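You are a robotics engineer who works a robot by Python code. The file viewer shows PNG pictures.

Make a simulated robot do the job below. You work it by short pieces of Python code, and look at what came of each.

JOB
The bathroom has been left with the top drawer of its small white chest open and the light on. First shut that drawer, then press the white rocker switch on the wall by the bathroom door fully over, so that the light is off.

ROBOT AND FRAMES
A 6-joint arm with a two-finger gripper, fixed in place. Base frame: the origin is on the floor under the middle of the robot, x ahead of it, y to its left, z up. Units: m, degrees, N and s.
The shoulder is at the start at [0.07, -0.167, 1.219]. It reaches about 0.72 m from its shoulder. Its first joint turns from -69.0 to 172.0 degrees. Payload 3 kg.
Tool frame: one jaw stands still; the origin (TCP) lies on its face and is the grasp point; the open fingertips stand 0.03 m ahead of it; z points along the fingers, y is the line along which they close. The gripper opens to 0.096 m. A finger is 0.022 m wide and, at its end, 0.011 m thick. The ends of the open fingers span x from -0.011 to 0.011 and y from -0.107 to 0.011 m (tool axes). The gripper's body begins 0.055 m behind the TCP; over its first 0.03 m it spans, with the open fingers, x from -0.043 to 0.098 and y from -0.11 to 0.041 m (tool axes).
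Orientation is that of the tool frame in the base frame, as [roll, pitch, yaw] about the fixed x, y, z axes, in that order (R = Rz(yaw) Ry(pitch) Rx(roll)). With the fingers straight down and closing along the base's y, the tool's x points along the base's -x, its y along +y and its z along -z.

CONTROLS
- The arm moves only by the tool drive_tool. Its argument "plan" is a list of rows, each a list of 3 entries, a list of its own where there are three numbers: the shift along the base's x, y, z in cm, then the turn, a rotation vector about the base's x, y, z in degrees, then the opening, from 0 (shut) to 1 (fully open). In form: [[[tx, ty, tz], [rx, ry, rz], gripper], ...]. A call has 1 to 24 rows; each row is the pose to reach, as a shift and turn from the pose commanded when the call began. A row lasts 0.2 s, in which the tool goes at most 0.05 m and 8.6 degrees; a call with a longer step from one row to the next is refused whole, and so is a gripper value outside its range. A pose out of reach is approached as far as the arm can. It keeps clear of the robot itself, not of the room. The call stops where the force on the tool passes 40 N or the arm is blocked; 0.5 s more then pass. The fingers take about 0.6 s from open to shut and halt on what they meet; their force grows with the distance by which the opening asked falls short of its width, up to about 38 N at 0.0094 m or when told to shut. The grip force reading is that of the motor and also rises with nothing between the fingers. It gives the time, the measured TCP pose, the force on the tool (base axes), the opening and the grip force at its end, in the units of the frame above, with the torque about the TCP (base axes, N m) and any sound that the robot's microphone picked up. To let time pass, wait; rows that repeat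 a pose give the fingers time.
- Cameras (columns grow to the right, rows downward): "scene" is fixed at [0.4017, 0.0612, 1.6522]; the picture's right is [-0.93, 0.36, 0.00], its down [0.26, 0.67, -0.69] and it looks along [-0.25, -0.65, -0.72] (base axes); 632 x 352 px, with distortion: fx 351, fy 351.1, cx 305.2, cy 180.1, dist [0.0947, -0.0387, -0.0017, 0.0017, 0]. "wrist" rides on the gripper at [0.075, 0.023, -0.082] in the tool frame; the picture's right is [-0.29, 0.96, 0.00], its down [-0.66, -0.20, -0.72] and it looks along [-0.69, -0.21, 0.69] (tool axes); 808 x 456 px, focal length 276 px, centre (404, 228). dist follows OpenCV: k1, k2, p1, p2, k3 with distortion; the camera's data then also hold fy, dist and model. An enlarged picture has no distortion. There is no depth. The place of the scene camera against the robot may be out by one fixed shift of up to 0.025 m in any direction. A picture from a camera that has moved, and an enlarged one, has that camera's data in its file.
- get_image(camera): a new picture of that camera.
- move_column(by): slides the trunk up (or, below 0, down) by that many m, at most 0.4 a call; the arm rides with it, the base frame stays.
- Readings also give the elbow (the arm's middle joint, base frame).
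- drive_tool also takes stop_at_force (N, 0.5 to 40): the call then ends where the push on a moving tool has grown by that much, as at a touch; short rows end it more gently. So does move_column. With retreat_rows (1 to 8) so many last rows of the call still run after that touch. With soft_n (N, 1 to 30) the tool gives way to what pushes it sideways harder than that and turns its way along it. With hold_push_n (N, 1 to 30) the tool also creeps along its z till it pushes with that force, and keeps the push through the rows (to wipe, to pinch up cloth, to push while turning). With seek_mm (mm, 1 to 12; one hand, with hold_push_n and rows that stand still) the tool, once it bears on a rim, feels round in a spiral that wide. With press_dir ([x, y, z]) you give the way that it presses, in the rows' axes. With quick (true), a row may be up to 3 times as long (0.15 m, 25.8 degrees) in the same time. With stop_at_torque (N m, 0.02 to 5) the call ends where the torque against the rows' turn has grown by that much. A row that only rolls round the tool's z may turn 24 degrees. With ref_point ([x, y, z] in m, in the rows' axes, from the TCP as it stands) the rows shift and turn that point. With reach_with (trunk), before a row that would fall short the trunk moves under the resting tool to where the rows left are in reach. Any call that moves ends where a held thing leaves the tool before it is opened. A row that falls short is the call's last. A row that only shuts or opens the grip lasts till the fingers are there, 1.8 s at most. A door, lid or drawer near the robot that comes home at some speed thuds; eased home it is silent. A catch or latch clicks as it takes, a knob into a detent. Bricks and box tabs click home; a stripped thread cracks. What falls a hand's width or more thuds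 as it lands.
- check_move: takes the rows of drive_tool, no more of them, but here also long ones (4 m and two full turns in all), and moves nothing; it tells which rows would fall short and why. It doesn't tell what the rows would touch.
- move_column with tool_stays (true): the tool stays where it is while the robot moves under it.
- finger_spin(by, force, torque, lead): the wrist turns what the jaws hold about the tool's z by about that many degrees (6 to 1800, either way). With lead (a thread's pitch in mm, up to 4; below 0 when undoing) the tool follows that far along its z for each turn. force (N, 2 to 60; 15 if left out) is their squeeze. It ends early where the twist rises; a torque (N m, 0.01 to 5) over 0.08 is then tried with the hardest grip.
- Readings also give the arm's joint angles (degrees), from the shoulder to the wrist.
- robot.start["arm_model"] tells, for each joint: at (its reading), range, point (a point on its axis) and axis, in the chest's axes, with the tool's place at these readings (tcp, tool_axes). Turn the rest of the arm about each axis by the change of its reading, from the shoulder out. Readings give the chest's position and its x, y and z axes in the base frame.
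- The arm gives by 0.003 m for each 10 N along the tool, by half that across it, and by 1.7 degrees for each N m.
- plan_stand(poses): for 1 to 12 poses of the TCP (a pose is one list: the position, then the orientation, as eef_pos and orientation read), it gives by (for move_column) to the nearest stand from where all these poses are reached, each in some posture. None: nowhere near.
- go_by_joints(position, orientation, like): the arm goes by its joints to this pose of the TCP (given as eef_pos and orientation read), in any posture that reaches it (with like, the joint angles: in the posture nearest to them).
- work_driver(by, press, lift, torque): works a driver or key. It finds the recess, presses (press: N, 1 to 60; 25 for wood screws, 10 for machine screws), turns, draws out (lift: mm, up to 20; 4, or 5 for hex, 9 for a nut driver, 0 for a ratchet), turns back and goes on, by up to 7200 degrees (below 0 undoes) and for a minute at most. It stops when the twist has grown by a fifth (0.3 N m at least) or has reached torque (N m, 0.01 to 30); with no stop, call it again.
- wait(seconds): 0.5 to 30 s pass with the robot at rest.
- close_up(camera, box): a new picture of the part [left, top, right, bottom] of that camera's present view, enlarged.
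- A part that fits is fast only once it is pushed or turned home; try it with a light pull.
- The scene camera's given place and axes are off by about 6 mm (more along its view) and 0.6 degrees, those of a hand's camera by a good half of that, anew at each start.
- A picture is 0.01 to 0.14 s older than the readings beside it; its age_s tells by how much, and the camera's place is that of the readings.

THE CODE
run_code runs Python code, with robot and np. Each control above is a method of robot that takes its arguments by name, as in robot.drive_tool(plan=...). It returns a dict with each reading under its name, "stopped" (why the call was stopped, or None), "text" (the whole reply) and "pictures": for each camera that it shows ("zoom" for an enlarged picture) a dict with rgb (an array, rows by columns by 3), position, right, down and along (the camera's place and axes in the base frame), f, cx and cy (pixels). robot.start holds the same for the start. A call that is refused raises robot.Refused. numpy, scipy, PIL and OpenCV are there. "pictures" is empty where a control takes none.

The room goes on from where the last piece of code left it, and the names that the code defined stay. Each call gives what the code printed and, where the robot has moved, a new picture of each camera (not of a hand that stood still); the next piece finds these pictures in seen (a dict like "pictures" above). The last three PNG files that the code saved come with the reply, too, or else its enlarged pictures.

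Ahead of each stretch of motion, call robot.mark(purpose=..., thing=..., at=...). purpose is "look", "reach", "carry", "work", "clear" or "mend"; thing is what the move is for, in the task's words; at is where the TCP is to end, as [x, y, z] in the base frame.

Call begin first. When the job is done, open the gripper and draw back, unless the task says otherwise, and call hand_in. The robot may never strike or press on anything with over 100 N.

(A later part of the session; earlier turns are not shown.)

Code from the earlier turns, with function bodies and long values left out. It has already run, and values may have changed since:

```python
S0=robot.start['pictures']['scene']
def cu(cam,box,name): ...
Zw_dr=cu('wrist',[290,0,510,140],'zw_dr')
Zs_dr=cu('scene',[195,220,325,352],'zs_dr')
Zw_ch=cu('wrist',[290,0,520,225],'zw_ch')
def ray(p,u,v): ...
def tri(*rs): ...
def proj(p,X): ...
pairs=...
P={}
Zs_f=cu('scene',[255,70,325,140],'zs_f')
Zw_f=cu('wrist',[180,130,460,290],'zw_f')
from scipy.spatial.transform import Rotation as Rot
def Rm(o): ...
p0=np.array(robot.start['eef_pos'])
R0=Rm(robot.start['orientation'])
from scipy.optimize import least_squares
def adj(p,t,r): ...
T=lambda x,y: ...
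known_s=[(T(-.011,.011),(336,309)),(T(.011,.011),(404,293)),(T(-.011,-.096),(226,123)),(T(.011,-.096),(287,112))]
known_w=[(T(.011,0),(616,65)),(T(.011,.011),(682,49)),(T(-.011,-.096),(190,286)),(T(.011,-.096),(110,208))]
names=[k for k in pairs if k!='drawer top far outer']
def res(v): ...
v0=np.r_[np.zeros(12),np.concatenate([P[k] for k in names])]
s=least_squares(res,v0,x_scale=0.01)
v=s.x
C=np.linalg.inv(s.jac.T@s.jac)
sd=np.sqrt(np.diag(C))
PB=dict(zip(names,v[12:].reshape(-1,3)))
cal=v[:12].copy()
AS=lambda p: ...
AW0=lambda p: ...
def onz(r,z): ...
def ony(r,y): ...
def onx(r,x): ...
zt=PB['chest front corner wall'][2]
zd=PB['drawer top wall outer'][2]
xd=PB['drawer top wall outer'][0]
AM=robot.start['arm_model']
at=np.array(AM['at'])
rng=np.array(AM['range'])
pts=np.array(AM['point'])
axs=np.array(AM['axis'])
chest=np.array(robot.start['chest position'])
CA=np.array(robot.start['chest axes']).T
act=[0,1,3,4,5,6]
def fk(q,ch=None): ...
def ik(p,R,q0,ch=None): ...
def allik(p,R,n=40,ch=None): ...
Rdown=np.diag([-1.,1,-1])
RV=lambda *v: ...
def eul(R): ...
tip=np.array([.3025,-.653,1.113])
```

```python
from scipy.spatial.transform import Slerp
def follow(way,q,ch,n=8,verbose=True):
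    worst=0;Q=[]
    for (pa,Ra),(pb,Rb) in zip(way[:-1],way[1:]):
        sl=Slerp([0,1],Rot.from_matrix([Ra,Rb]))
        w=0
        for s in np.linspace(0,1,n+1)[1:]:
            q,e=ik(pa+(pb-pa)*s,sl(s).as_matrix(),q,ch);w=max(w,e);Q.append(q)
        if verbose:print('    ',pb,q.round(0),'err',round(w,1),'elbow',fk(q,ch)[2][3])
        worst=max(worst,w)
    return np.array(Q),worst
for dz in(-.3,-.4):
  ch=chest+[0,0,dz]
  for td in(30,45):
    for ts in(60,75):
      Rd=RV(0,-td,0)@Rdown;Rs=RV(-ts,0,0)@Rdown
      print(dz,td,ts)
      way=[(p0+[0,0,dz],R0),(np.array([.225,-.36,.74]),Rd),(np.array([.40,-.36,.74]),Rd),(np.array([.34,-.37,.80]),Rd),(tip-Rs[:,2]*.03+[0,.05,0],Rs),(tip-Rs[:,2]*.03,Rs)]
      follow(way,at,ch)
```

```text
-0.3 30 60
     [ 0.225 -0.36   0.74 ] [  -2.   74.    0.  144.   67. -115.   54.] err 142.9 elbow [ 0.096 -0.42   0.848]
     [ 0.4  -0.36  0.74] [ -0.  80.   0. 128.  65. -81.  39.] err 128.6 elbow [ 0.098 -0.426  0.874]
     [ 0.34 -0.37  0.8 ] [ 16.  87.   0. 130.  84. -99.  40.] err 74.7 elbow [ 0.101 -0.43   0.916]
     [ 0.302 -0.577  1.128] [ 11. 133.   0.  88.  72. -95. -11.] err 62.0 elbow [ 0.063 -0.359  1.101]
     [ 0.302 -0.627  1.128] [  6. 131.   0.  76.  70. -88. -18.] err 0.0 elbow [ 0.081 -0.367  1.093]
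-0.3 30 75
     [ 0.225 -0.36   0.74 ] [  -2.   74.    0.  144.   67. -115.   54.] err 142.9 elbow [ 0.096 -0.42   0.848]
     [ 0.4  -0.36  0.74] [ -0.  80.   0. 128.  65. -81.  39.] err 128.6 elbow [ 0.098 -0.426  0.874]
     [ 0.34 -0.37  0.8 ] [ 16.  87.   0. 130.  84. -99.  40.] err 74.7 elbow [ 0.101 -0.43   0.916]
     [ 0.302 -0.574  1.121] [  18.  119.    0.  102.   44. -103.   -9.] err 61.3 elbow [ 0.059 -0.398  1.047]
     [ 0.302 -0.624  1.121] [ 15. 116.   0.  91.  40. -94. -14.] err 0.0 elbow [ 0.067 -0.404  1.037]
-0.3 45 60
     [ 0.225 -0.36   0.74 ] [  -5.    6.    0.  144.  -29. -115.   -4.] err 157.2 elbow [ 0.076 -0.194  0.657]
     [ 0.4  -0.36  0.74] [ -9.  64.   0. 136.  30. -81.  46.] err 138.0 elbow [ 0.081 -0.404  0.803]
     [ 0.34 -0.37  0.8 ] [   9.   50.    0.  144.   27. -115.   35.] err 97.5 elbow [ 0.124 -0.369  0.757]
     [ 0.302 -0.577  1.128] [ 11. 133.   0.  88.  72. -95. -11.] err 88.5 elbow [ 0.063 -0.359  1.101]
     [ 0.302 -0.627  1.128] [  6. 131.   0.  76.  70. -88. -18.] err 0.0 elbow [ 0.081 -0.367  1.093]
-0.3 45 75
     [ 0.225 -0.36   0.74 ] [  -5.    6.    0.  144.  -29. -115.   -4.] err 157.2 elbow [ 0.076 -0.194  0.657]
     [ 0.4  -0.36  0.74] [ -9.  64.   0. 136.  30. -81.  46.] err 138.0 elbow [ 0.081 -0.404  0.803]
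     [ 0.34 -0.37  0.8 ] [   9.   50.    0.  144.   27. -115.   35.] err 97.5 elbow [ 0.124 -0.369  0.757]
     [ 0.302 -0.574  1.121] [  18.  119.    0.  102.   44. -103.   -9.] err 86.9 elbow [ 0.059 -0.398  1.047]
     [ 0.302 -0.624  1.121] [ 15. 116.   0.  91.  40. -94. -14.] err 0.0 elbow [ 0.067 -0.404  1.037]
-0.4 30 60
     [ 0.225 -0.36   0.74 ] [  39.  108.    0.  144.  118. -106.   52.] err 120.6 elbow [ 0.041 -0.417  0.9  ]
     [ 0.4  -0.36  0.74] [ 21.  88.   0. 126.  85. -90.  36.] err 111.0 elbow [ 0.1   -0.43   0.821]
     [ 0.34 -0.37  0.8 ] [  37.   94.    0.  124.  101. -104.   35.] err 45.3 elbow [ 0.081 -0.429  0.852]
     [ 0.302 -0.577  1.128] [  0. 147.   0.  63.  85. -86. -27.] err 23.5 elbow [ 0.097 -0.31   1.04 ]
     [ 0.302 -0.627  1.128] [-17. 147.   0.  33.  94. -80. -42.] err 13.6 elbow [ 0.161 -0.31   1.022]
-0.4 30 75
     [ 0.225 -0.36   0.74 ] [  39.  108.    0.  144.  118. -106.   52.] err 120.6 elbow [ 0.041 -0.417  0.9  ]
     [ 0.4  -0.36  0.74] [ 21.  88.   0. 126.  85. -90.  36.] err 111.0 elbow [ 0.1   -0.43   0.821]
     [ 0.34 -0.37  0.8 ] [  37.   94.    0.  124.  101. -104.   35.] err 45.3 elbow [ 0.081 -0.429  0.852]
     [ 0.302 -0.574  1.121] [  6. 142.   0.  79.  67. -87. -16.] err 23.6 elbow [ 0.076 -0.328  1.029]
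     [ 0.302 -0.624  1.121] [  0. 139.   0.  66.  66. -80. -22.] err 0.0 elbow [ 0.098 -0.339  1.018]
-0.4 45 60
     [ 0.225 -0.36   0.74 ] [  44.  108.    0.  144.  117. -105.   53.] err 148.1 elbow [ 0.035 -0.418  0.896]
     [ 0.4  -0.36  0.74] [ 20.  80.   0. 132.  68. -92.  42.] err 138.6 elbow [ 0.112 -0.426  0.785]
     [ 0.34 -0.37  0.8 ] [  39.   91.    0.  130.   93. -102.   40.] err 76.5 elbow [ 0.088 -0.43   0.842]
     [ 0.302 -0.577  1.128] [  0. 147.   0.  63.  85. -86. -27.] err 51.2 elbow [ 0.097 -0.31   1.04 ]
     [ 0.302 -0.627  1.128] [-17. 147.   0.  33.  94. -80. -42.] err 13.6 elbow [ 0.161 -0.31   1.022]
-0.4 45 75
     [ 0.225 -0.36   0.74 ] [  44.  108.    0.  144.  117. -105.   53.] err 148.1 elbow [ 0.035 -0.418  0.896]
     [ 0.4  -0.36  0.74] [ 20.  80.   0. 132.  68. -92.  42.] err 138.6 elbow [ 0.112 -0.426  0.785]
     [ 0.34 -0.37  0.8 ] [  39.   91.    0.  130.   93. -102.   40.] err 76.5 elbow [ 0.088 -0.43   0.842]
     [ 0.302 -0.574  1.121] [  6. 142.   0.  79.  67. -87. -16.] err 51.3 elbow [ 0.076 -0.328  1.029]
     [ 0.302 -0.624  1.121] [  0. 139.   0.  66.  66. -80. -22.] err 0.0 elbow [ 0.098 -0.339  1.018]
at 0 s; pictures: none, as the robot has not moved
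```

```python
import warnings;warnings.filterwarnings('ignore')
Rd=RV(0,-28,0)@Rdown
for pA,RA in((np.array([.235,-.36,.74]),Rd),(np.array([.24,-.36,.84]),RV(0,-15,0)@Rdown),(np.array([.30,-.36,.86]),RV(0,-10,0)@Rdown),(np.array([.22,-.36,.76]),RV(0,-15,0)@Rdown)):
  qA,e=ik(pA,RA,[-48,39,0,103,19,-23,21]);print(qA,e)
  if e<1:
    for s in np.linspace(0,1,11):
        p,R,J=fk(at+(qA-at)*s);print(round(s,1),p,R[:,2],R[:,1],'elb',J[3],'wr',J[5])
for dz in(0,.05,.1):
  ch=chest+[0,0,dz]
  for up in(-10,0,10,20):
    for yaw in(0,10,20):
      R=RV(0,0,-yaw)@RV(-90-up,0,0)@Rdown
      q,e=ik(tip-R[:,2]*.03,R,[-24,60,0,94,-13,-99,23],ch)
      q2,e2=ik(tip-R[:,2]*.03+[0,.06,0],R,q,ch)
      print(dz,up,yaw,R[:,2],q.round(0),round(e,1),q2.round(0),round(e2,1))
```

```text
[-51.383  41.375   0.    106.679  16.401 -25.598  26.016] 3.7524445369095413e-13
0.0 [ 0.251 -0.349  1.33 ] [ 0.001 -0.002 -1.   ] [-0.     1.    -0.002] elb [-0.002 -0.31   1.429] wr [ 0.251 -0.349  1.52 ]
0.1 [ 0.306 -0.388  1.28 ] [ 0.031 -0.038 -0.999] [ 0.003  0.999 -0.038] elb [ 0.036 -0.348  1.409] wr [ 0.3   -0.381  1.47 ]
0.2 [ 0.353 -0.418  1.219] [ 0.072 -0.062 -0.996] [ 0.001  0.998 -0.062] elb [ 0.069 -0.38   1.376] wr [ 0.34  -0.407  1.408]
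0.3 [ 0.389 -0.44   1.148] [ 0.119 -0.074 -0.99 ] [-0.005  0.997 -0.075] elb [ 0.092 -0.405  1.333] wr [ 0.366 -0.426  1.336]
0.4 [ 0.409 -0.452  1.072] [ 0.172 -0.074 -0.982] [-0.009  0.997 -0.077] elb [ 0.104 -0.421  1.284] wr [ 0.377 -0.438  1.259]
0.5 [ 0.414 -0.455  0.996] [ 0.227 -0.066 -0.972] [-0.012  0.997 -0.07 ] elb [ 0.102 -0.429  1.232] wr [ 0.371 -0.442  1.181]
0.6 [ 0.403 -0.449  0.923] [ 0.283 -0.052 -0.958] [-0.012  0.998 -0.057] elb [ 0.086 -0.428  1.183] wr [ 0.349 -0.439  1.105]
0.7 [ 0.377 -0.436  0.859] [ 0.337 -0.036 -0.941] [-0.01   0.999 -0.042] elb [ 0.059 -0.419  1.139] wr [ 0.313 -0.429  1.037]
0.8 [ 0.338 -0.416  0.805] [ 0.387 -0.021 -0.922] [-0.005  1.    -0.025] elb [ 0.022 -0.4    1.105] wr [ 0.264 -0.412  0.98 ]
0.9 [ 0.289 -0.391  0.765] [ 0.432 -0.009 -0.902] [-0.001  1.    -0.011] elb [-0.021 -0.374  1.083] wr [ 0.207 -0.389  0.937]
1.0 [ 0.235 -0.36   0.74 ] [ 0.469  0.    -0.883] [ 0.  1. -0.] elb [-0.066 -0.341  1.075] wr [ 0.146 -0.36   0.908]
[-57.902  69.705   0.    127.709  18.604 -53.923  55.318] 41.53767580819784
[-39.205  77.22    0.    124.273  49.541 -61.294  40.821] 20.47189131935781
[-56.831  56.051   0.    115.281  24.687 -38.299  34.841] 2.007132175180528e-11
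0.0 [ 0.251 -0.349  1.33 ] [ 0.001 -0.002 -1.   ] [-0.     1.    -0.002] elb [-0.002 -0.31   1.429] wr [ 0.251 -0.349  1.52 ]
0.1 [ 0.3   -0.384  1.28 ] [-0.013 -0.054 -0.998] [ 0.014  0.998 -0.055] elb [ 0.037 -0.343  1.413] wr [ 0.302 -0.374  1.469]
0.2 [ 0.34  -0.412  1.219] [-0.014 -0.097 -0.995] [ 0.013  0.995 -0.097] elb [ 0.07  -0.372  1.386] wr [ 0.342 -0.393  1.408]
0.3 [ 0.369 -0.431  1.15 ] [-0.001 -0.124 -0.992] [ 0.004  0.992 -0.124] elb [ 0.095 -0.395  1.35 ] wr [ 0.369 -0.407  1.339]
0.4 [ 0.385 -0.441  1.077] [ 0.022 -0.136 -0.99 ] [-0.01   0.991 -0.136] elb [ 0.109 -0.413  1.308] wr [ 0.381 -0.415  1.265]
0.5 [ 0.387 -0.443  1.004] [ 0.055 -0.132 -0.99 ] [-0.022  0.991 -0.133] elb [ 0.111 -0.425  1.263] wr [ 0.376 -0.418  1.192]
0.6 [ 0.375 -0.437  0.935] [ 0.093 -0.114 -0.989] [-0.03   0.993 -0.118] elb [ 0.1   -0.43   1.219] wr [ 0.357 -0.415  1.123]
0.7 [ 0.35  -0.424  0.873] [ 0.134 -0.087 -0.987] [-0.032  0.995 -0.092] elb [ 0.078 -0.428  1.179] wr [ 0.324 -0.407  1.06 ]
0.8 [ 0.314 -0.406  0.822] [ 0.177 -0.056 -0.983] [-0.026  0.998 -0.061] elb [ 0.046 -0.42   1.147] wr [ 0.28  -0.395  1.009]
0.9 [ 0.269 -0.384  0.784] [ 0.219 -0.025 -0.975] [-0.015  0.999 -0.029] elb [ 0.006 -0.406  1.126] wr [ 0.228 -0.379  0.969]
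1.0 [ 0.22 -0.36  0.76] [ 0.259  0.    -0.966] [ 0.  1. -0.] elb [-0.037 -0.385  1.116] wr [ 0.171 -0.36   0.944]
0 -10 0 [ 0.    -0.985 -0.174] [ -15.   77.    0.   95.   -4. -100.   15.] 32.5 [ -16.   73.    0.  109.   -9. -112.   13.] 27.0
0 -10 10 [-0.171 -0.97  -0.174] [ -13.   76.    0.   95.   -2. -104.   14.] 8.3 [ -11.   70.    0.  107.   -9. -115.   10.] 4.1
0 -10 20 [-0.337 -0.925 -0.174] [  12.   56.    0.   81.  -27. -103.   -5.] 0.0 [  10.   50.    0.   92.  -33. -113.   -9.] 0.0
0 0 0 [ 0. -1. -0.] [-24.  77.   0.  94. -13. -99.  23.] 23.0 [ -24.   74.    0.  107.  -17. -111.   19.] 17.3
0 0 10 [-0.174 -0.985 -0.   ] [ -17.   73.    0.   93.  -14. -102.   17.] 0.0 [ -10.   61.    0.  101.  -29. -110.    4.] 0.0
0 0 20 [-0.342 -0.94  -0.   ] [ 10.  52.   0.  76. -39. -99.  -2.] 0.0 [   8.   47.    0.   88.  -45. -108.   -7.] 0.0
0 10 0 [ 0.    -0.985  0.174] [-32.  78.   0.  91. -20. -99.  31.] 10.6 [ -32.   76.    0.  104.  -24. -110.   26.] 5.9
0 10 10 [-0.171 -0.97   0.174] [ -9.  60.   0.  83. -38. -96.  11.] 0.0 [  -8.   54.    0.   94.  -45. -104.    4.] 0.0
0 10 20 [-0.337 -0.925  0.174] [  9.  50.   0.  69. -51. -95.   3.] 0.0 [   6.   45.    0.   82.  -56. -104.   -3.] 0.0
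0 20 0 [ 0.    -0.94   0.342] [-26.  69.   0.  84. -39. -94.  29.] 0.0 [ -25.   63.    0.   95.  -46. -102.   20.] 0.0
0 20 10 [-0.163 -0.925  0.342] [ -5.  55.   0.  73. -53. -91.  15.] 0.0 [  -8.   50.    0.   85.  -58. -100.    8.] 0.0
0 20 20 [-0.321 -0.883  0.342] [ 10.  47.   0.  61. -62. -92.  10.] 0.0 [   5.   44.    0.   74.  -65. -101.    3.] 0.0
0.05 -10 0 [ 0.    -0.985 -0.174] [-26.  77.   0.  95.  -5. -96.  25.] 20.0 [ -26.   73.    0.  108.   -9. -107.   23.] 14.6
0.05 -10 10 [-0.171 -0.97  -0.174] [-13.  67.   0.  92. -11. -99.  15.] 0.0 [  -9.   58.    0.  101.  -22. -109.    7.] 0.0
0.05 -10 20 [-0.337 -0.925 -0.174] [ 10.  51.   0.  76. -30. -99.   1.] 0.0 [   7.   45.    0.   88.  -36. -109.   -2.] 0.0
0.05 0 0 [ 0. -1. -0.] [-33.  77.   0.  94. -13. -95.  33.] 6.5 [ -34.   74.    0.  107.  -16. -106.   29.] 1.0
0.05 0 10 [-0.174 -0.985 -0.   ] [ -7.  56.   0.  83. -32. -94.  11.] 0.0 [  -7.   50.    0.   94.  -40. -103.    5.] 0.0
0.05 0 20 [-0.342 -0.94  -0.   ] [ 10.  47.   0.  69. -44. -95.   5.] 0.0 [   6.   42.    0.   81.  -49. -104.    0.] 0.0
0.05 10 0 [ 0.    -0.985  0.174] [-22.  62.   0.  85. -37. -89.  25.] 0.0 [-21.  55.   0.  95. -45. -97.  17.] 0.0
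0.05 10 10 [-0.171 -0.97   0.174] [ -4.  50.   0.  74. -48. -90.  14.] 0.0 [ -6.  45.   0.  85. -53. -98.   8.] 0.0
0.05 10 20 [-0.337 -0.925  0.174] [ 11.  44.   0.  61. -56. -92.  11.] 0.0 [   6.   39.    0.   74.  -59. -101.    5.] 0.0
0.05 20 0 [ 0.    -0.94   0.342] [-15.  54.   0.  72. -56. -85.  28.] 0.0 [-17.  49.   0.  85. -60. -93.  21.] 0.0
0.05 20 10 [-0.163 -0.925  0.342] [ -1.  47.   0.  63. -62. -87.  21.] 0.0 [ -5.  42.   0.  76. -65. -95.  14.] 0.0
0.05 20 20 [-0.321 -0.883  0.342] [ 13.  42.   0.  49. -68. -90.  19.] 0.0 [  6.  38.   0.  65. -70. -99.  11.] 0.0
0.1 -10 0 [ 0.    -0.985 -0.174] [-35.  77.   0.  95.  -5. -90.  34.] 2.4 [-27.  63.   0. 105. -18. -99.  22.] 0.0
0.1 -10 10 [-0.171 -0.97  -0.174] [ -6.  53.   0.  82. -25. -92.  11.] 0.0 [  -7.   47.    0.   93.  -32. -101.    7.] 0.0
0.1 -10 20 [-0.337 -0.925 -0.174] [ 10.  45.   0.  69. -35. -94.   6.] 0.0 [   6.   40.    0.   81.  -40. -104.    4.] 0.0
0.1 0 0 [ 0. -1. -0.] [-20.  57.   0.  84. -33. -85.  23.] 0.0 [-19.  50.   0.  95. -40. -93.  17.] 0.0
0.1 0 10 [-0.174 -0.985 -0.   ] [ -3.  47.   0.  73. -42. -88.  14.] 0.0 [ -6.  41.   0.  85. -47. -96.  10.] 0.0
0.1 0 20 [-0.342 -0.94  -0.   ] [ 11.  41.   0.  60. -49. -90.  12.] 0.0 [   6.   36.    0.   73.  -52. -100.    8.] 0.0
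0.1 10 0 [ 0.    -0.985  0.174] [-13.  49.   0.  73. -51. -81.  27.] 0.0 [-16.  44.   0.  84. -56. -90.  20.] 0.0
0.1 10 10 [-0.171 -0.97   0.174] [  0.  43.   0.  63. -56. -85.  21.] 0.0 [ -4.  38.   0.  75. -60. -93.  15.] 0.0
0.1 10 20 [-0.337 -0.925  0.174] [ 14.  39.   0.  49. -62. -88.  20.] 0.0 [  7.  34.   0.  64. -63. -97.  13.] 0.0
0.1 20 0 [ 0.    -0.94   0.342] [ -7.  45.   0.  59. -67. -80.  35.] 0.0 [-12.  40.   0.  73. -69. -88.  27.] 0.0
0.1 20 10 [-0.163 -0.925  0.342] [  5.  40.   0.  49. -70. -83.  30.] 0.0 [ -1.  36.   0.  64. -72. -92.  23.] 0.0
0.1 20 20 [-0.321 -0.883  0.342] [ 19.  37.   0.  33. -75. -87.  30.] 0.0 [ 10.  33.   0.  52. -74. -96.  21.] 0.0
at 0 s; pictures: none, as the robot has not moved
```

```python
def tips(p,R,gap=.096):
    return np.array([p+R@np.array([x,y,.03]) for x in(-.011,.011) for y in(.011,-gap-.011)])
def clear(p,R,gap=.096):
    t=tips(p,R,gap);o=[]
    for (x0,z1) in((.286,.75),(.423,.77),(.258,.735)):
        o.append(np.hypot(np.maximum(x0-t[:,0],0),np.maximum(t[:,2]-z1,0)).min())
    return min(o)
for y in(-.33,-.35):
 for tilt in(20,28):
  for x,z in((.24,.79),(.26,.80),(.28,.815),(.30,.825),(.32,.835)):
    RA=RV(0,-tilt,0)@Rdown;pA=np.array([x,y,z])
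    qA,e=ik(pA,RA,[-48,39,0,103,19,-23,21])
    c=min(clear(*fk(at+(qA-at)*s)[:2]) for s in np.linspace(0,1,60))
    print(y,tilt,x,z,qA.round(0),round(e,1),round(c,3))
```

```text
-0.33 20 0.24 0.79 [-60.  59.   0. 122.  13. -38.  48.] 0.0 0.022
-0.33 20 0.26 0.8 [-57.  62.   0. 123.  17. -41.  48.] 0.0 0.026
-0.33 20 0.28 0.815 [-59.  73.   0. 124.  17. -39.  59.] 0.9 0.033
-0.33 20 0.3 0.825 [-51.  68.   0. 125.  25. -45.  49.] 0.0 0.043
-0.33 20 0.32 0.835 [-41.  61.   0. 125.  31. -55.  38.] 0.0 0.053
-0.33 28 0.24 0.79 [-63.  54.   0. 119.  -1. -28.  55.] 0.0 0.018
-0.33 28 0.26 0.8 [-61.  57.   0. 120.   2. -31.  55.] 0.0 0.023
-0.33 28 0.28 0.815 [-64.  71.   0. 120.  -4. -29.  75.] 0.2 0.033
-0.33 28 0.3 0.825 [-60.  72.   0. 122.   4. -32.  69.] 0.2 0.043
-0.33 28 0.32 0.835 [-51.  66.   0. 124.  16. -40.  53.] 0.0 0.053
-0.35 20 0.24 0.79 [-66.  70.   0. 118.   7. -30.  63.] 3.6 0.019
-0.35 20 0.26 0.8 [-65.  75.   0. 119.  10. -31.  66.] 4.6 0.022
-0.35 20 0.28 0.815 [-59.  75.   0. 121.  18. -36.  60.] 8.3 0.027
-0.35 20 0.3 0.825 [-54.  75.   0. 122.  25. -40.  55.] 6.7 0.038
-0.35 20 0.32 0.835 [-49.  76.   0. 122.  31. -42.  51.] 3.7 0.051
-0.35 28 0.24 0.79 [-66.  62.   0. 113. -10. -22.  71.] 3.0 0.017
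-0.35 28 0.26 0.8 [-66.  68.   0. 114. -10. -23.  77.] 3.0 0.021
-0.35 28 0.28 0.815 [-65.  73.   0. 116.  -7. -26.  79.] 7.6 0.027
-0.35 28 0.3 0.825 [-60.  74.   0. 118.   3. -29.  72.] 7.6 0.038
-0.35 28 0.32 0.835 [-55.  75.   0. 119.  11. -32.  65.] 6.3 0.049
at 0 s; pictures: none, as the robot has not moved
```

```python
for y in(-.31,-.32):
 for tilt in(18,22):
  for x,z in((.26,.81),(.28,.82),(.29,.825)):
    RA=RV(0,-tilt,0)@Rdown;pA=np.array([x,y,z])
    qA,e=ik(pA,RA,[-48,39,0,103,19,-23,21])
    c=min(clear(*fk(at+(qA-at)*s)[:2]) for s in np.linspace(0,1,60))
    print(y,tilt,x,z,qA.round(0),round(e,1),round(c,3))
RA=RV(0,-20,0)@Rdown;pA=np.array([.28,-.31,.82])
qA,e=ik(pA,RA,[-48,39,0,103,19,-23,21])
Rd=RV(0,-28,0)@Rdown
Rs=RV(0,0,-15)@RV(-95,0,0)@Rdown
way=[(pA,RA),(np.array([.24,-.32,.79]),RV(0,-23,0)@Rdown),(np.array([.24,-.355,.74]),Rd),(np.array([.402,-.355,.74]),Rd),(np.array([.37,-.37,.78]),Rd),(tip-Rs[:,2]*.03+[0,.05,0],Rs),(tip-Rs[:,2]*.03,Rs)]
Q,w=follow(way,qA,chest);print(Q.round(0))
print(robot.plan_stand(poses=[list(p)+list(eul(R)) for p,R in way])['text'])
```

```text
-0.31 18 0.26 0.81 [-53.  55.   0. 129.  20. -51.  41.] 0.0 0.035
-0.31 18 0.28 0.82 [-47.  55.   0. 129.  24. -56.  38.] 0.0 0.039
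-0.31 18 0.29 0.825 [-44.  53.   0. 129.  26. -59.  36.] 0.0 0.043
-0.31 22 0.26 0.81 [-56.  55.   0. 128.  14. -45.  45.] 0.0 0.033
-0.31 22 0.28 0.82 [-51.  56.   0. 128.  18. -50.  42.] 0.0 0.038
-0.31 22 0.29 0.825 [-48.  55.   0. 129.  21. -52.  40.] 0.0 0.043
-0.32 18 0.26 0.81 [-62.  71.   0. 126.  15. -40.  60.] 0.1 0.035
-0.32 18 0.28 0.82 [-54.  67.   0. 127.  23. -47.  50.] 0.0 0.039
-0.32 18 0.29 0.825 [-49.  64.   0. 128.  26. -51.  45.] 0.0 0.043
-0.32 22 0.26 0.81 [-65.  71.   0. 124.   5. -36.  66.] 0.2 0.033
-0.32 22 0.28 0.82 [-60.  71.   0. 126.  12. -39.  61.] 0.4 0.038
-0.32 22 0.29 0.825 [-56.  70.   0. 126.  17. -42.  57.] 0.0 0.043
     [ 0.24 -0.32  0.79] [-59.  51.   0. 123.  10. -39.  43.] err 0.0 elbow [-0.056 -0.372  1.11 ]
     [ 0.24  -0.355  0.74 ] [-50.  40.   0. 107.  17. -28.  24.] err 0.0 elbow [-0.066 -0.336  1.069]
     [ 0.402 -0.355  0.74 ] [ -9.  26.   0.  88.  27. -51.  -1.] err 0.0 elbow [ 0.062 -0.282  0.982]
     [ 0.37 -0.37  0.78] [-22.  39.   0. 102.  32. -50.  10.] err 0.0 elbow [ 0.021 -0.332  1.019]
     [ 0.31  -0.574  1.11 ] [  -0.   52.    0.   90.  -43. -105.   -1.] err 0.0 elbow [ 0.098 -0.373  1.057]
     [ 0.31  -0.624  1.11 ] [  1.  56.   0.  80. -38. -97.   4.] err 0.0 elbow [ 0.101 -0.385  1.073]
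[[ -51.   55.    0.  128.   20.  -51.   41.]
 [ -53.   55.    0.  128.   18.  -49.   42.]
 [ -54.   55.    0.  127.   17.  -47.   42.]
 [ -55.   54.    0.  126.   15.  -45.   43.]
 [ -56.   54.    0.  126.   14.  -44.   43.]
 [ -57.   53.    0.  125.   13.  -42.   43.]
 [ -58.   52.    0.  124.   12.  -40.   43.]
 [ -59.   51.    0.  123.   10.  -39.   43.]
 [ -57.   49.    0.  121.   11.  -38.   40.]
 [ -56.   47.    0.  119.   12.  -36.   37.]
 [ -55.   46.    0.  117.   12.  -35.   35.]
 [ -54.   44.    0.  116.   13.  -34.   33.]
 [ -53.   43.    0.  113.   14.  -32.   31.]
 [ -52.   42.    0.  111.   15.  -31.   29.]
 [ -51.   41.    0.  109.   16.  -29.   27.]
 [ -50.   40.    0.  107.   17.  -28.   24.]
 [ -45.   39.    0.  107.   20.  -32.   20.]
 [ -40.   37.    0.  105.   23.  -35.   16.]
 [ -35.   35.    0.  104.   25.  -39.   12.]
 [ -30.   33.    0.  101.   26.  -42.    9.]
 [ -24.   31.    0.   99.   27.  -45.    6.]
 [ -19.   30.    0.   95.   27.  -48.    4.]
 [ -14.   28.    0.   92.   27.  -50.    1.]
 [  -9.   26.    0.   88.   27.  -51.   -1.]
 [ -10.   27.    0.   90.   27.  -52.   -0.]
 [ -12.   28.    0.   92.   28.  -52.    1.]
 [ -13.   30.    0.   94.   28.  -52.    2.]
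 [ -15.   31.    0.   95.   29.  -52.    4.]
 [ -16.   33.    0.   97.   30.  -52.    5.]
 [ -18.   35.    0.   99.   30.  -51.    6.]
 [ -20.   37.    0.  101.   31.  -51.    8.]
 [ -22.   39.    0.  102.   32.  -50.   10.]
 [ -23.   43.    0.  110.   20.  -62.   21.]
 [ -22.   46.    0.  114.   12.  -76.   25.]
 [ -18.   45.    0.  115.    4.  -89.   22.]
 [ -13.   43.    0.  113.   -7.  -99.   16.]
 [  -8.   43.    0.  109.  -18. -104.    9.]
 [  -4.   44.    0.  104.  -28. -106.    4.]
 [  -2.   47.    0.   97.  -36. -106.    1.]
 [  -0.   52.    0.   90.  -43. -105.   -1.]
 [  -0.   52.    0.   89.  -42. -104.   -0.]
 [  -0.   53.    0.   88.  -42. -103.    1.]
 [  -0.   54.    0.   86.  -41. -102.    1.]
 [  -0.   54.    0.   85.  -40. -101.    2.]
 [   0.   55.    0.   84.  -39. -100.    3.]
 [   0.   55.    0.   83.  -39.  -99.    3.]
 [   1.   56.    0.   81.  -39.  -98.    4.]
 [   1.   56.    0.   80.  -38.  -97.    4.]]
by: 0.0
at 0 s; pictures: scene, wrist
```

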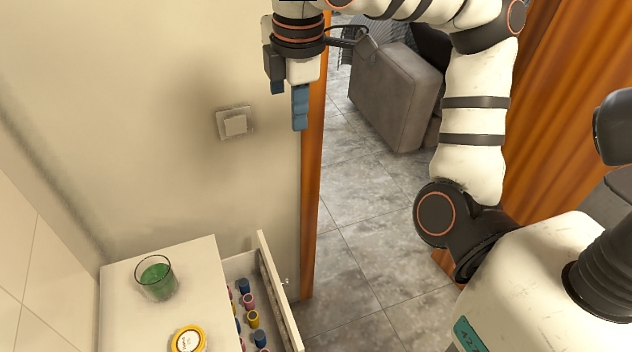

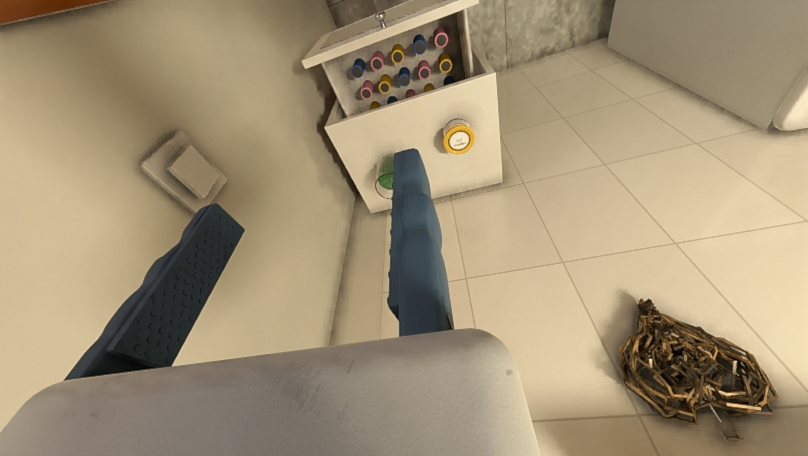

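```python
d1=onz(ray(AS(S0),432,256),0);d2=onz(ray(AS(S0),460,288),0);print('door leaf foot',d1,d2)
RA=RV(0,-20,0)@Rdown;pA=np.array([.275,-.305,.825])
qA,e=ik(pA,RA,[-48,39,0,103,19,-23,21]);c=min(clear(*fk(at+(qA-at)*s)[:2]) for s in np.linspace(0,1,60));print(qA,e,c)
assert e<.5 and c>.035 and d1[0]<-.3 and d2[0]<-.3
robot.mark(purpose='reach',thing='top drawer of the small white chest',at=[.245,-.36,.74])
r=robot.go_by_joints(position=pA.tolist(),orientation=eul(RA).tolist(),like=qA.tolist());print(r['text'])
```

```text
door leaf foot [-0.609 -0.649  0.   ] [-0.629 -0.451  0.   ]
[-52.992  59.38    0.    130.442  18.953 -50.865  46.012] 1.353706966019374e-13 0.04444875465200972
clock: 4.2
eef_pos: [0.2747, -0.3046, 0.8268]
orientation: [-179.9, 20.0, 179.9]
wrist_force: [0.0, -0.3, 0.0]
ft_torque: [0.0, 0.02, -0.02]
finger_gap: 0.0959
grip_force: 0.2
joint angles: [-51.7, 57.3, 0.0, 131.0, 19.2, -52.8, 44.1]
elbow: [-0.024, -0.3846, 1.1094]
trunk travel left (down, up): [-0.797, 0.143]
chest position: [0.0, -0.0031, 1.2198]
chest axes: [[1.0, 0.0, 0.0007], [0.0, 1.0, 0.0021], [-0.0007, -0.0021, 1.0]]
at 4 s; pictures: scene, wrist
```

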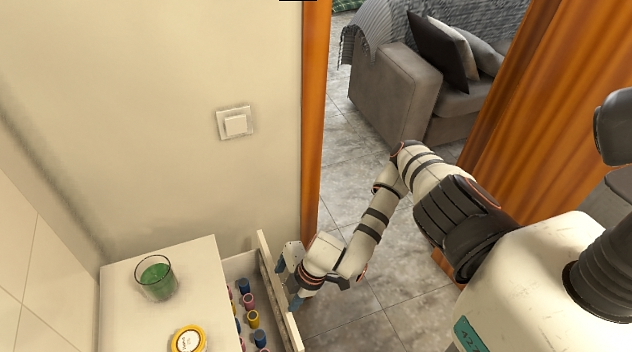

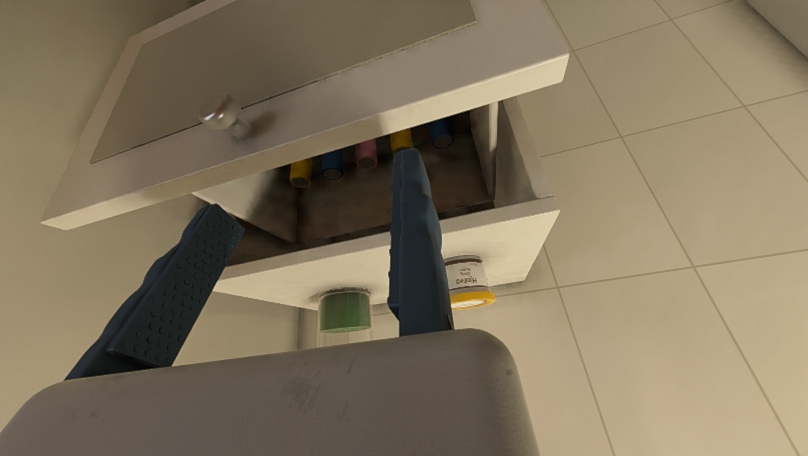

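```python
W1=seen['wrist'];S1=seen['scene'];r1=r
R1=Rm(r['orientation']);p1=np.array(r['eef_pos'])
def AW(p,R):
    M=R@R0.T
    return adj(p,M@cal[6:9],M@cal[9:12])
w1=AW(W1,R1)
for k,rs in {
 'drawer wall outer':[ray(w1,41,223),ray(AW0(Zw_dr),84,201),ray(AS(Zs_dr),318,26)],
 'drawer wall inner':[ray(w1,65,230),ray(AW0(Zw_dr),96,224),ray(AS(Zs_dr),306,28)],
 'drawer far outer':[ray(w1,569,53),ray(AS(Zs_dr),435,343)],
 'drawer far inner':[ray(w1,563,82),ray(AW0(Zw_dr),661,12)],
 'knob':[ray(w1,218,112),ray(AW0(Zw_dr),340,52),ray(AS(Zs_dr),387,167)],
 'knob base':[ray(w1,243,131),ray(AW0(Zw_dr),350,86)],
 'panel corner':[ray(w1,90,164),ray(AW0(Zw_dr),142,160)],
 'chest far front':[ray(w1,560,209),ray(AW0(Zw_dr),716,237)],
 'chest far back':[ray(w1,525,281),ray(AW0(Zw_ch),602,369)],
 }.items():
    X,e=tri(*rs);print(k,X.round(4),np.round(e,4))
print(onx(ray(w1,477,20),.287),onx(ray(w1,128,38),.287),onx(ray(w1,554,196),.425))
Zs_sw1=cu('scene',[205,95,265,150],'zs_sw1')
Zs_ch1=cu('scene',[85,215,345,352],'zs_ch1')
```

```text
drawer wall outer [ 0.287 -0.582  0.757] [0.003 0.001 0.004]
drawer wall inner [ 0.3   -0.582  0.757] [0.003 0.    0.003]
drawer far outer [ 0.287 -0.215  0.751] [0.001 0.001]
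drawer far inner [ 0.301 -0.218  0.756] [0.001 0.001]
knob [ 0.267 -0.402  0.735] [0.004 0.001 0.004]
knob base [ 0.283 -0.402  0.737] [0.001 0.001]
panel corner [ 0.283 -0.549  0.716] [0.001 0.001]
chest far front [ 0.422 -0.2    0.776] [0.001 0.001]
chest far back [ 0.714 -0.2    0.781] [0.002 0.002]
[ 0.287 -0.25   0.705] [ 0.287 -0.594  0.527] [ 0.425 -0.199  0.761]
zs_sw1 (351, 632, 3) {'position': array([0.402, 0.061, 1.652]), 'right': array([-0.931,  0.364,  0.   ]), 'down': array([ 0.262,  0.67 , -0.695]), 'along': array([-0.253, -0.647, -0.719]), 'f': 2254.7, 'cx': 763.8, 'cy': 542.4, 'age_s': 0.031}
zs_ch1 (351, 632, 3) {'position': array([0.402, 0.061, 1.652]), 'right': array([-0.931,  0.364,  0.   ]), 'down': array([ 0.262,  0.67 , -0.695]), 'along': array([-0.253, -0.647, -0.719]), 'f': 872.9, 'cx': 533.1, 'cy': -76.8, 'age_s': 0.031}
at 4 s; pictures: zs_sw1.png, zs_ch1.png
```

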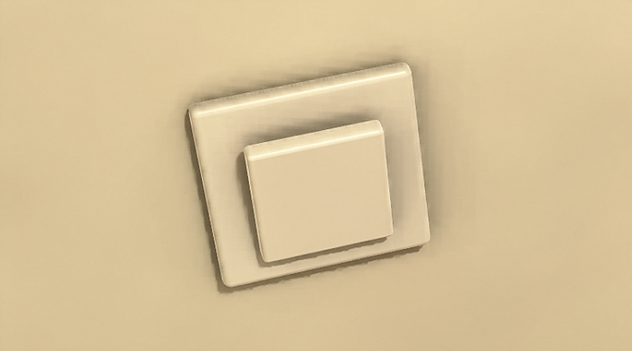

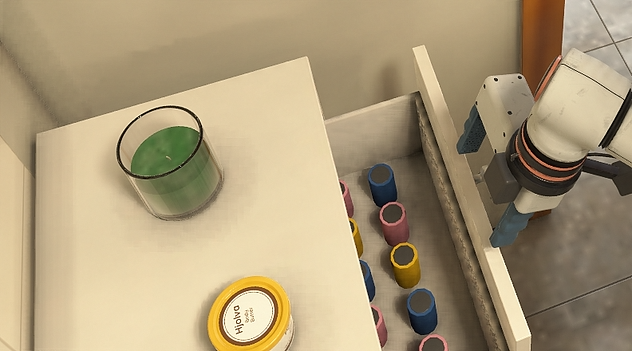

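```python
def rows(pc,Rc,poses,g):
    out=[]
    for i,(p,R) in enumerate(poses):
        gi=g[i] if hasattr(g,'__len__') else g
        out.append([((np.array(p)-pc)*100).round(3).tolist(),np.degrees(Rot.from_matrix(R@Rc.T).as_rotvec()).round(3).tolist(),float(gi)])
    return out
def bez(C,s):
    C=[np.array(c,float) for c in C]
    while len(C)>1:C=[a+(b-a)*s for a,b in zip(C[:-1],C[1:])]
    return C[0]
Rd=RV(0,-30,0)@Rdown
pB=np.array([.248,-.358,.753])
sl=Slerp([0,1],Rot.from_matrix([R1,Rd]))
ss=[.04,.11,.2,.31,.43,.57,.72,.87,1.]
poses=[(bez([p1,[.245,-.31,.80],[.228,-.35,.753],pB],s),sl(s).as_matrix()) for s in ss]
q=np.array(r1['joint angles'])
for p,R in poses:
    q,e=ik(p,R,q);print(p,q.round(0),round(e,1),p+R@[-.011,0,.03])
plan=rows(p1,R1,poses,0)
print(robot.check_move(plan=plan+rows(p1,R1,[(pB+[d,0,0],Rd) for d in(.04,.08,.12,.16)],0))['text'])
```

```text
[ 0.271 -0.305  0.823] [-55.  60.   0. 130.  17. -49.  48.] 0.0 [ 0.292 -0.305  0.799]
[ 0.265 -0.308  0.817] [-56.  58.   0. 129.  15. -47.  47.] 0.0 [ 0.286 -0.308  0.793]
[ 0.259 -0.311  0.809] [-57.  55.   0. 127.  13. -45.  45.] 0.0 [ 0.28  -0.312  0.785]
[ 0.251 -0.318  0.798] [-57.  52.   0. 125.  12. -41.  43.] 0.0 [ 0.273 -0.318  0.775]
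[ 0.245 -0.325  0.786] [-57.  50.   0. 121.  11. -37.  41.] 0.0 [ 0.268 -0.326  0.764]
[ 0.241 -0.335  0.774] [-56.  47.   0. 117.  11. -33.  38.] 0.0 [ 0.264 -0.335  0.751]
[ 0.239 -0.345  0.763] [-55.  45.   0. 113.  11. -29.  35.] 0.0 [ 0.263 -0.345  0.741]
[ 0.242 -0.353  0.755] [-53.  44.   0. 110.  12. -26.  32.] 0.0 [ 0.266 -0.353  0.734]
[ 0.248 -0.358  0.753] [-52.  43.   0. 108.  13. -25.  31.] 0.0 [ 0.273 -0.358  0.733]
every row is in reach
at 4 s; pictures: scene, wrist
```

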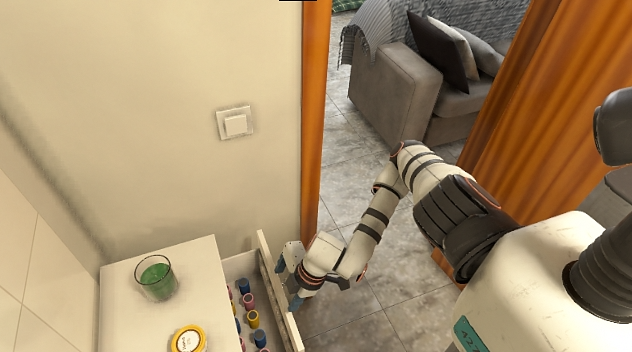

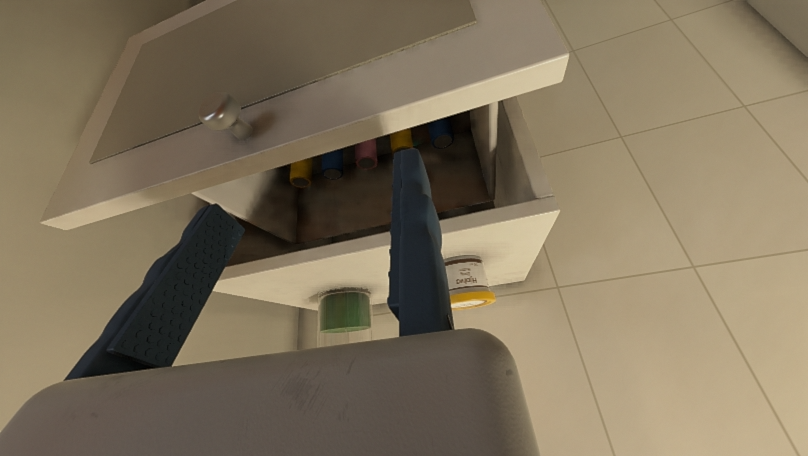

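```python
robot.mark(purpose='reach',thing='top drawer of the small white chest',at=pB.tolist())
r=robot.drive_tool(plan=plan);print(r['text'])
```

```text
clock: 6.5
eef_pos: [0.2481, -0.3568, 0.7505]
orientation: [179.9, 30.0, 180.0]
wrist_force: [0.0, 0.0, 0.3]
ft_torque: [0.01, 0.01, 0.01]
finger_gap: 0.0
grip_force: 27.2
joint angles: [-51.0, 42.1, 0.0, 108.3, 14.1, -25.7, 28.9]
elbow: [-0.0624, -0.3443, 1.076]
joints allow a turn about the tool's z of: [140.0, -200.0]
trunk travel left (down, up): [-0.797, 0.143]
chest position: [-0.0017, -0.0027, 1.2192]
chest axes: [[1.0, 0.0, 0.0009], [0.0, 1.0, 0.0022], [-0.0009, -0.0022, 1.0]]
at 6 s; pictures: scene, wrist
```

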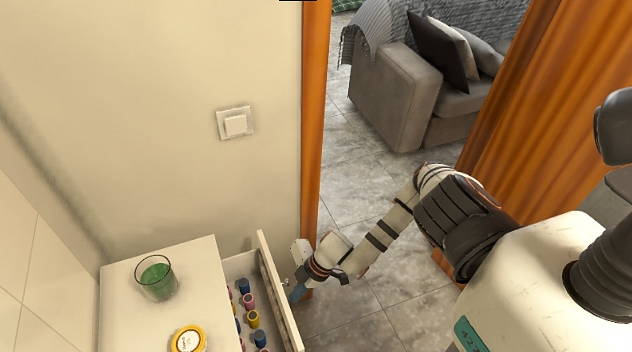

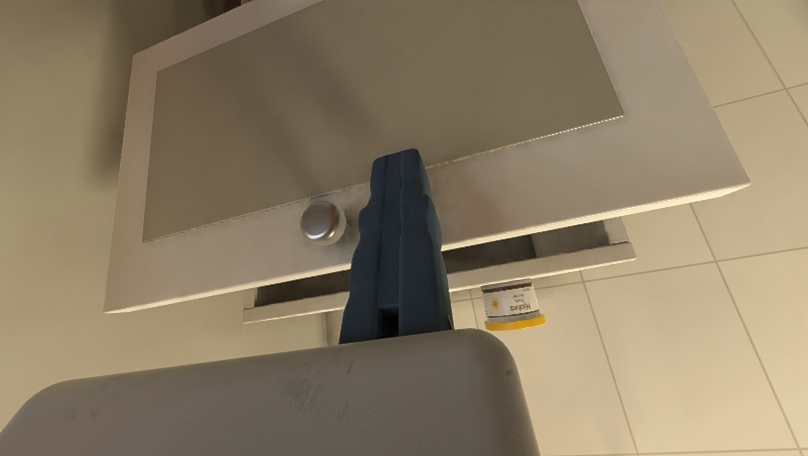

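```python
W2=seen['wrist'];r2=r
robot.mark(purpose='work',thing='top drawer of the small white chest',at=[.399,-.357,.751])
xs=[4.4,8.8,13.2,13.6,13.9,14.1]+[14.1+.15*i for i in range(1,15)]
r=robot.drive_tool(plan=[[[x,0,0],[0,0,0],0] for x in xs],stop_at_force=14);print(r['text'])
Zs_ch2=cu('scene',[85,215,345,352],'zs_ch2')
```

```text
clock: 12.9
eef_pos: [0.379, -0.3569, 0.7512]
orientation: [179.9, 29.2, -179.9]
wrist_force: [-5.3, -0.1, 0.7]
ft_torque: [-0.02, 0.1, -0.01]
finger_gap: 0.0
grip_force: 30.9
joint angles: [-16.1, 29.6, 0.0, 94.8, 27.5, -49.1, 3.0]
elbow: [0.0327, -0.2979, 0.9939]
joints allow a turn about the tool's z of: [170.0, -170.0]
trunk travel left (down, up): [-0.797, 0.143]
chest position: [-0.0012, -0.0024, 1.2199]
chest axes: [[1.0, 0.0003, 0.0016], [-0.0003, 1.0, 0.0021], [-0.0016, -0.0021, 1.0]]
heard: thud
stopped in row 6: the force on the tool changed by as much as was asked; the commanded pose now lies on the row's line, as far along as the tool got
zs_ch2 (351, 632, 3) {'position': array([0.402, 0.061, 1.652]), 'right': array([-0.931,  0.364,  0.   ]), 'down': array([ 0.262,  0.67 , -0.695]), 'along': array([-0.253, -0.647, -0.719]), 'f': 872.9, 'cx': 533.1, 'cy': -76.8, 'age_s': 0.043}
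at 13 s; pictures: scene, wrist, zs_ch2.png
```

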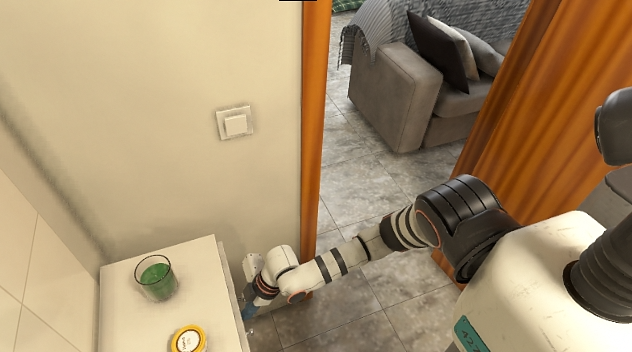

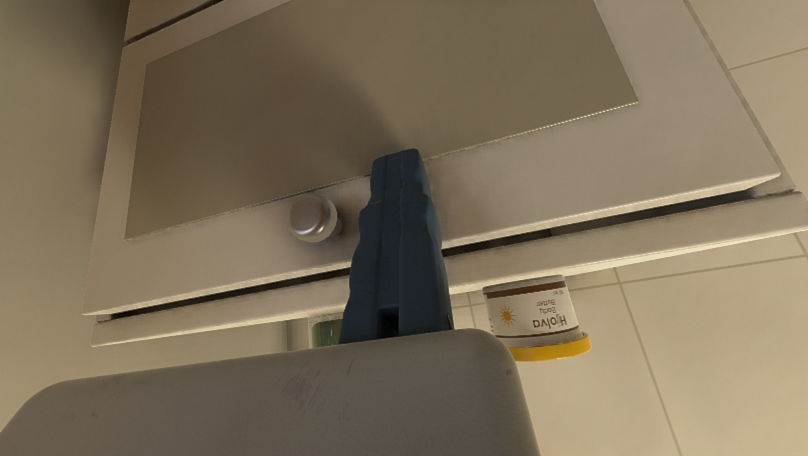

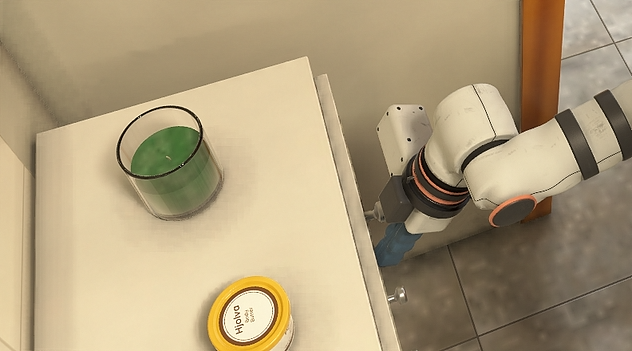

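```python
W3=seen['wrist'];r3=r
R2=Rm(r2['orientation']);R3=Rm(r3['orientation'])
Za=cu('wrist',[80,0,260,100],'za')
Zb=cu('wrist',[660,120,808,260],'zb')
Zc=cu('scene',[200,225,280,352],'zc')
w3=AW(W3,R3)
print('top wall corner',ony(ray(w3,83,315),-.583),'top far',ony(ray(w3,781,176),-.217))
print('bottom wall corner',ony(ray(w3,123,47),-.583),'lower drawer corner',ony(ray(w3,124,41),-.583),ony(ray(w3,130,0),-.583))
print('knobs',ony(ray(AS(Zs_ch2),401,294),-.402),ony(ray(AS(Zs_ch2),380,212),-.402))
```

```text
za (456, 808, 3) {'position': array([ 0.272, -0.335,  0.784]), 'right': array([0.254, 0.957, 0.144]), 'down': array([ 0.224, -0.203,  0.953]), 'along': array([ 0.941, -0.209, -0.266]), 'f': 1238.7, 'cx': 1454.4, 'cy': 1023.5, 'age_s': 0.026}
zb (456, 808, 3) {'position': array([ 0.272, -0.335,  0.784]), 'right': array([0.254, 0.957, 0.144]), 'down': array([ 0.224, -0.203,  0.953]), 'along': array([ 0.941, -0.209, -0.266]), 'f': 898.8, 'cx': -507.9, 'cy': 351.8, 'age_s': 0.026}
zc (351, 632, 3) {'position': array([0.402, 0.061, 1.652]), 'right': array([-0.931,  0.364,  0.   ]), 'down': array([ 0.262,  0.67 , -0.695]), 'along': array([-0.253, -0.647, -0.719]), 'f': 991.8, 'cx': 498.6, 'cy': -126.1, 'age_s': 0.043}
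top wall corner [ 0.403 -0.583  0.76 ] top far [ 0.405 -0.217  0.759]
bottom wall corner [ 0.403 -0.583  0.537] lower drawer corner [ 0.403 -0.583  0.531] [ 0.403 -0.583  0.483]
knobs [ 0.392 -0.402  0.497] [ 0.392 -0.402  0.726]
at 13 s; pictures: za.png, zb.png, zc.png
```

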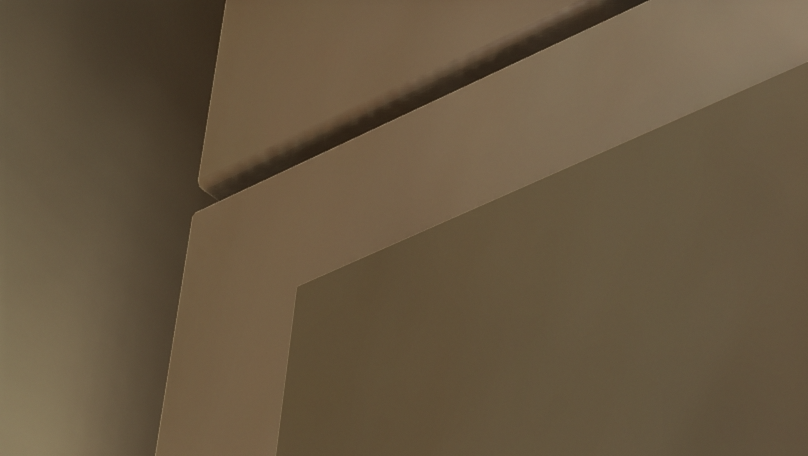

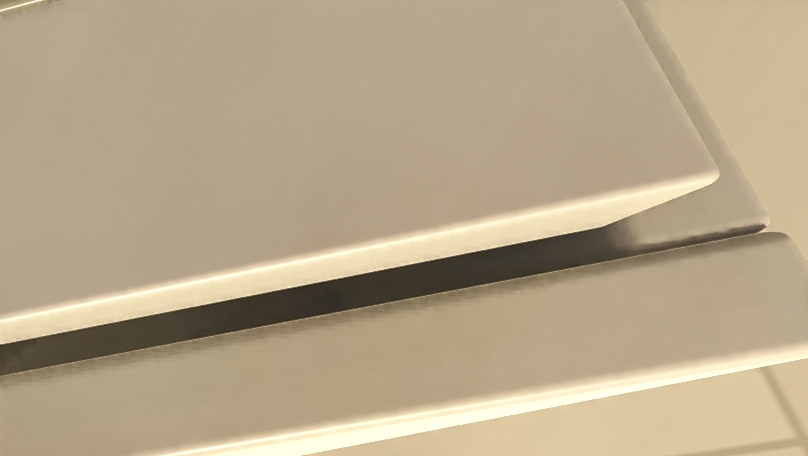

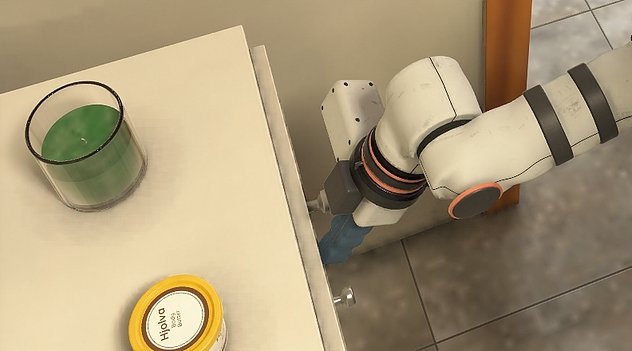

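```python
p3=np.array(r3['eef_pos'])
Rs=RV(0,0,-15)@RV(-94,0,0)@Rdown
tipS=np.array([.302,-.65,1.121])
pS=tipS-Rs[:,2]*.03+[0,.045,0]
N=20
sm=lambda t:t*t*(3-2*t)
ts=np.arange(1,N+1)/N
sl=Slerp([0,1],Rot.from_matrix([Rd,Rs]))
poses=[]
for t in ts:
    s=.25*t+.75*sm(t)
    u=np.clip((t-.1)/.85,0,1);u=.4*u+.6*sm(u)
    poses.append((bez([p3,[.32,-.357,.78],[.375,-.40,1.0],[pS[0]+.01,-.49,pS[2]],pS],s),sl(min(u,1)).as_matrix()))
q=np.array(r3['joint angles']);pp,RR=p3,Rd
for p,R in poses:
    q,e=ik(p,R,q);print(p,q.round(0),round(e,1),p+R@[-.011,0,.03],round(np.linalg.norm(p-pp),3),round(np.degrees(Rot.from_matrix(R@RR.T).magnitude()),1));pp,RR=p,R
plan=rows(p3,Rd,poses,0)
print(robot.check_move(plan=plan+rows(p3,Rd,[(pS+[0,-d,0],Rs) for d in(.03,.065)],0))['text'])
```

```text
[ 0.375 -0.357  0.754] [-18.  31.   0.  97.  27. -47.   5.] 0.0 [ 0.4   -0.357  0.733] 0.005 0.0
[ 0.37  -0.357  0.759] [-20.  32.   0.  99.  28. -47.   6.] 0.0 [ 0.394 -0.357  0.738] 0.008 0.0
[ 0.364 -0.359  0.768] [-22.  32.   0. 102.  23. -50.  10.] 0.0 [ 0.388 -0.36   0.747] 0.011 3.0
[ 0.358 -0.361  0.782] [-23.  33.   0. 106.  17. -54.  15.] 0.0 [ 0.382 -0.365  0.761] 0.016 4.1
[ 0.354 -0.365  0.802] [-24.  33.   0. 110.  12. -61.  18.] 0.0 [ 0.377 -0.371  0.781] 0.021 5.1
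[ 0.351 -0.371  0.828] [-24.  33.   0. 115.   7. -70.  20.] 0.0 [ 0.372 -0.38   0.806] 0.027 5.9
[ 0.349 -0.38   0.859] [-22.  33.   0. 119.   2. -79.  20.] 0.0 [ 0.369 -0.392  0.837] 0.032 6.6
[ 0.347 -0.391  0.894] [-18.  33.   0. 121.  -2. -90.  18.] 0.0 [ 0.366 -0.406  0.872] 0.036 7.1
[ 0.346 -0.404  0.93 ] [-13.  33.   0. 122.  -8. -99.  14.] 0.0 [ 0.363 -0.422  0.91 ] 0.039 7.5
[ 0.344 -0.42   0.967] [  -8.   33.    0.  122.  -14. -106.    8.] 0.0 [ 0.359 -0.441  0.948] 0.04 7.7
[ 0.341 -0.438  1.001] [  -3.   34.    0.  120.  -19. -111.    2.] 0.0 [ 0.354 -0.461  0.985] 0.039 7.8
[ 0.337 -0.456  1.033] [  -0.   36.    0.  118.  -24. -114.   -2.] 0.0 [ 0.349 -0.483  1.018] 0.037 7.7
[ 0.332 -0.476  1.059] [   2.   39.    0.  114.  -28. -115.   -5.] 0.0 [ 0.342 -0.504  1.048] 0.033 7.5
[ 0.327 -0.496  1.081] [   2.   43.    0.  111.  -31. -114.   -7.] 0.0 [ 0.336 -0.525  1.072] 0.029 7.1
[ 0.322 -0.515  1.097] [   2.   47.    0.  107.  -33. -113.   -7.] 0.0 [ 0.329 -0.545  1.09 ] 0.025 6.6
[ 0.318 -0.532  1.107] [   1.   49.    0.  103.  -36. -112.   -6.] 0.0 [ 0.323 -0.563  1.104] 0.021 5.9
[ 0.315 -0.547  1.114] [   0.   51.    0.   99.  -38. -110.   -5.] 0.0 [ 0.319 -0.579  1.113] 0.017 5.1
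[ 0.312 -0.56   1.117] [   0.   52.    0.   95.  -40. -108.   -3.] 0.0 [ 0.316 -0.592  1.118] 0.013 4.1
[ 0.311 -0.57   1.119] [   0.   52.    0.   92.  -42. -106.   -2.] 0.0 [ 0.313 -0.602  1.121] 0.01 3.0
[ 0.31  -0.576  1.119] [  -0.   54.    0.   91.  -41. -106.   -1.] 0.0 [ 0.313 -0.608  1.121] 0.006 0.0
every row is in reach
at 13 s; pictures: scene, wrist
```

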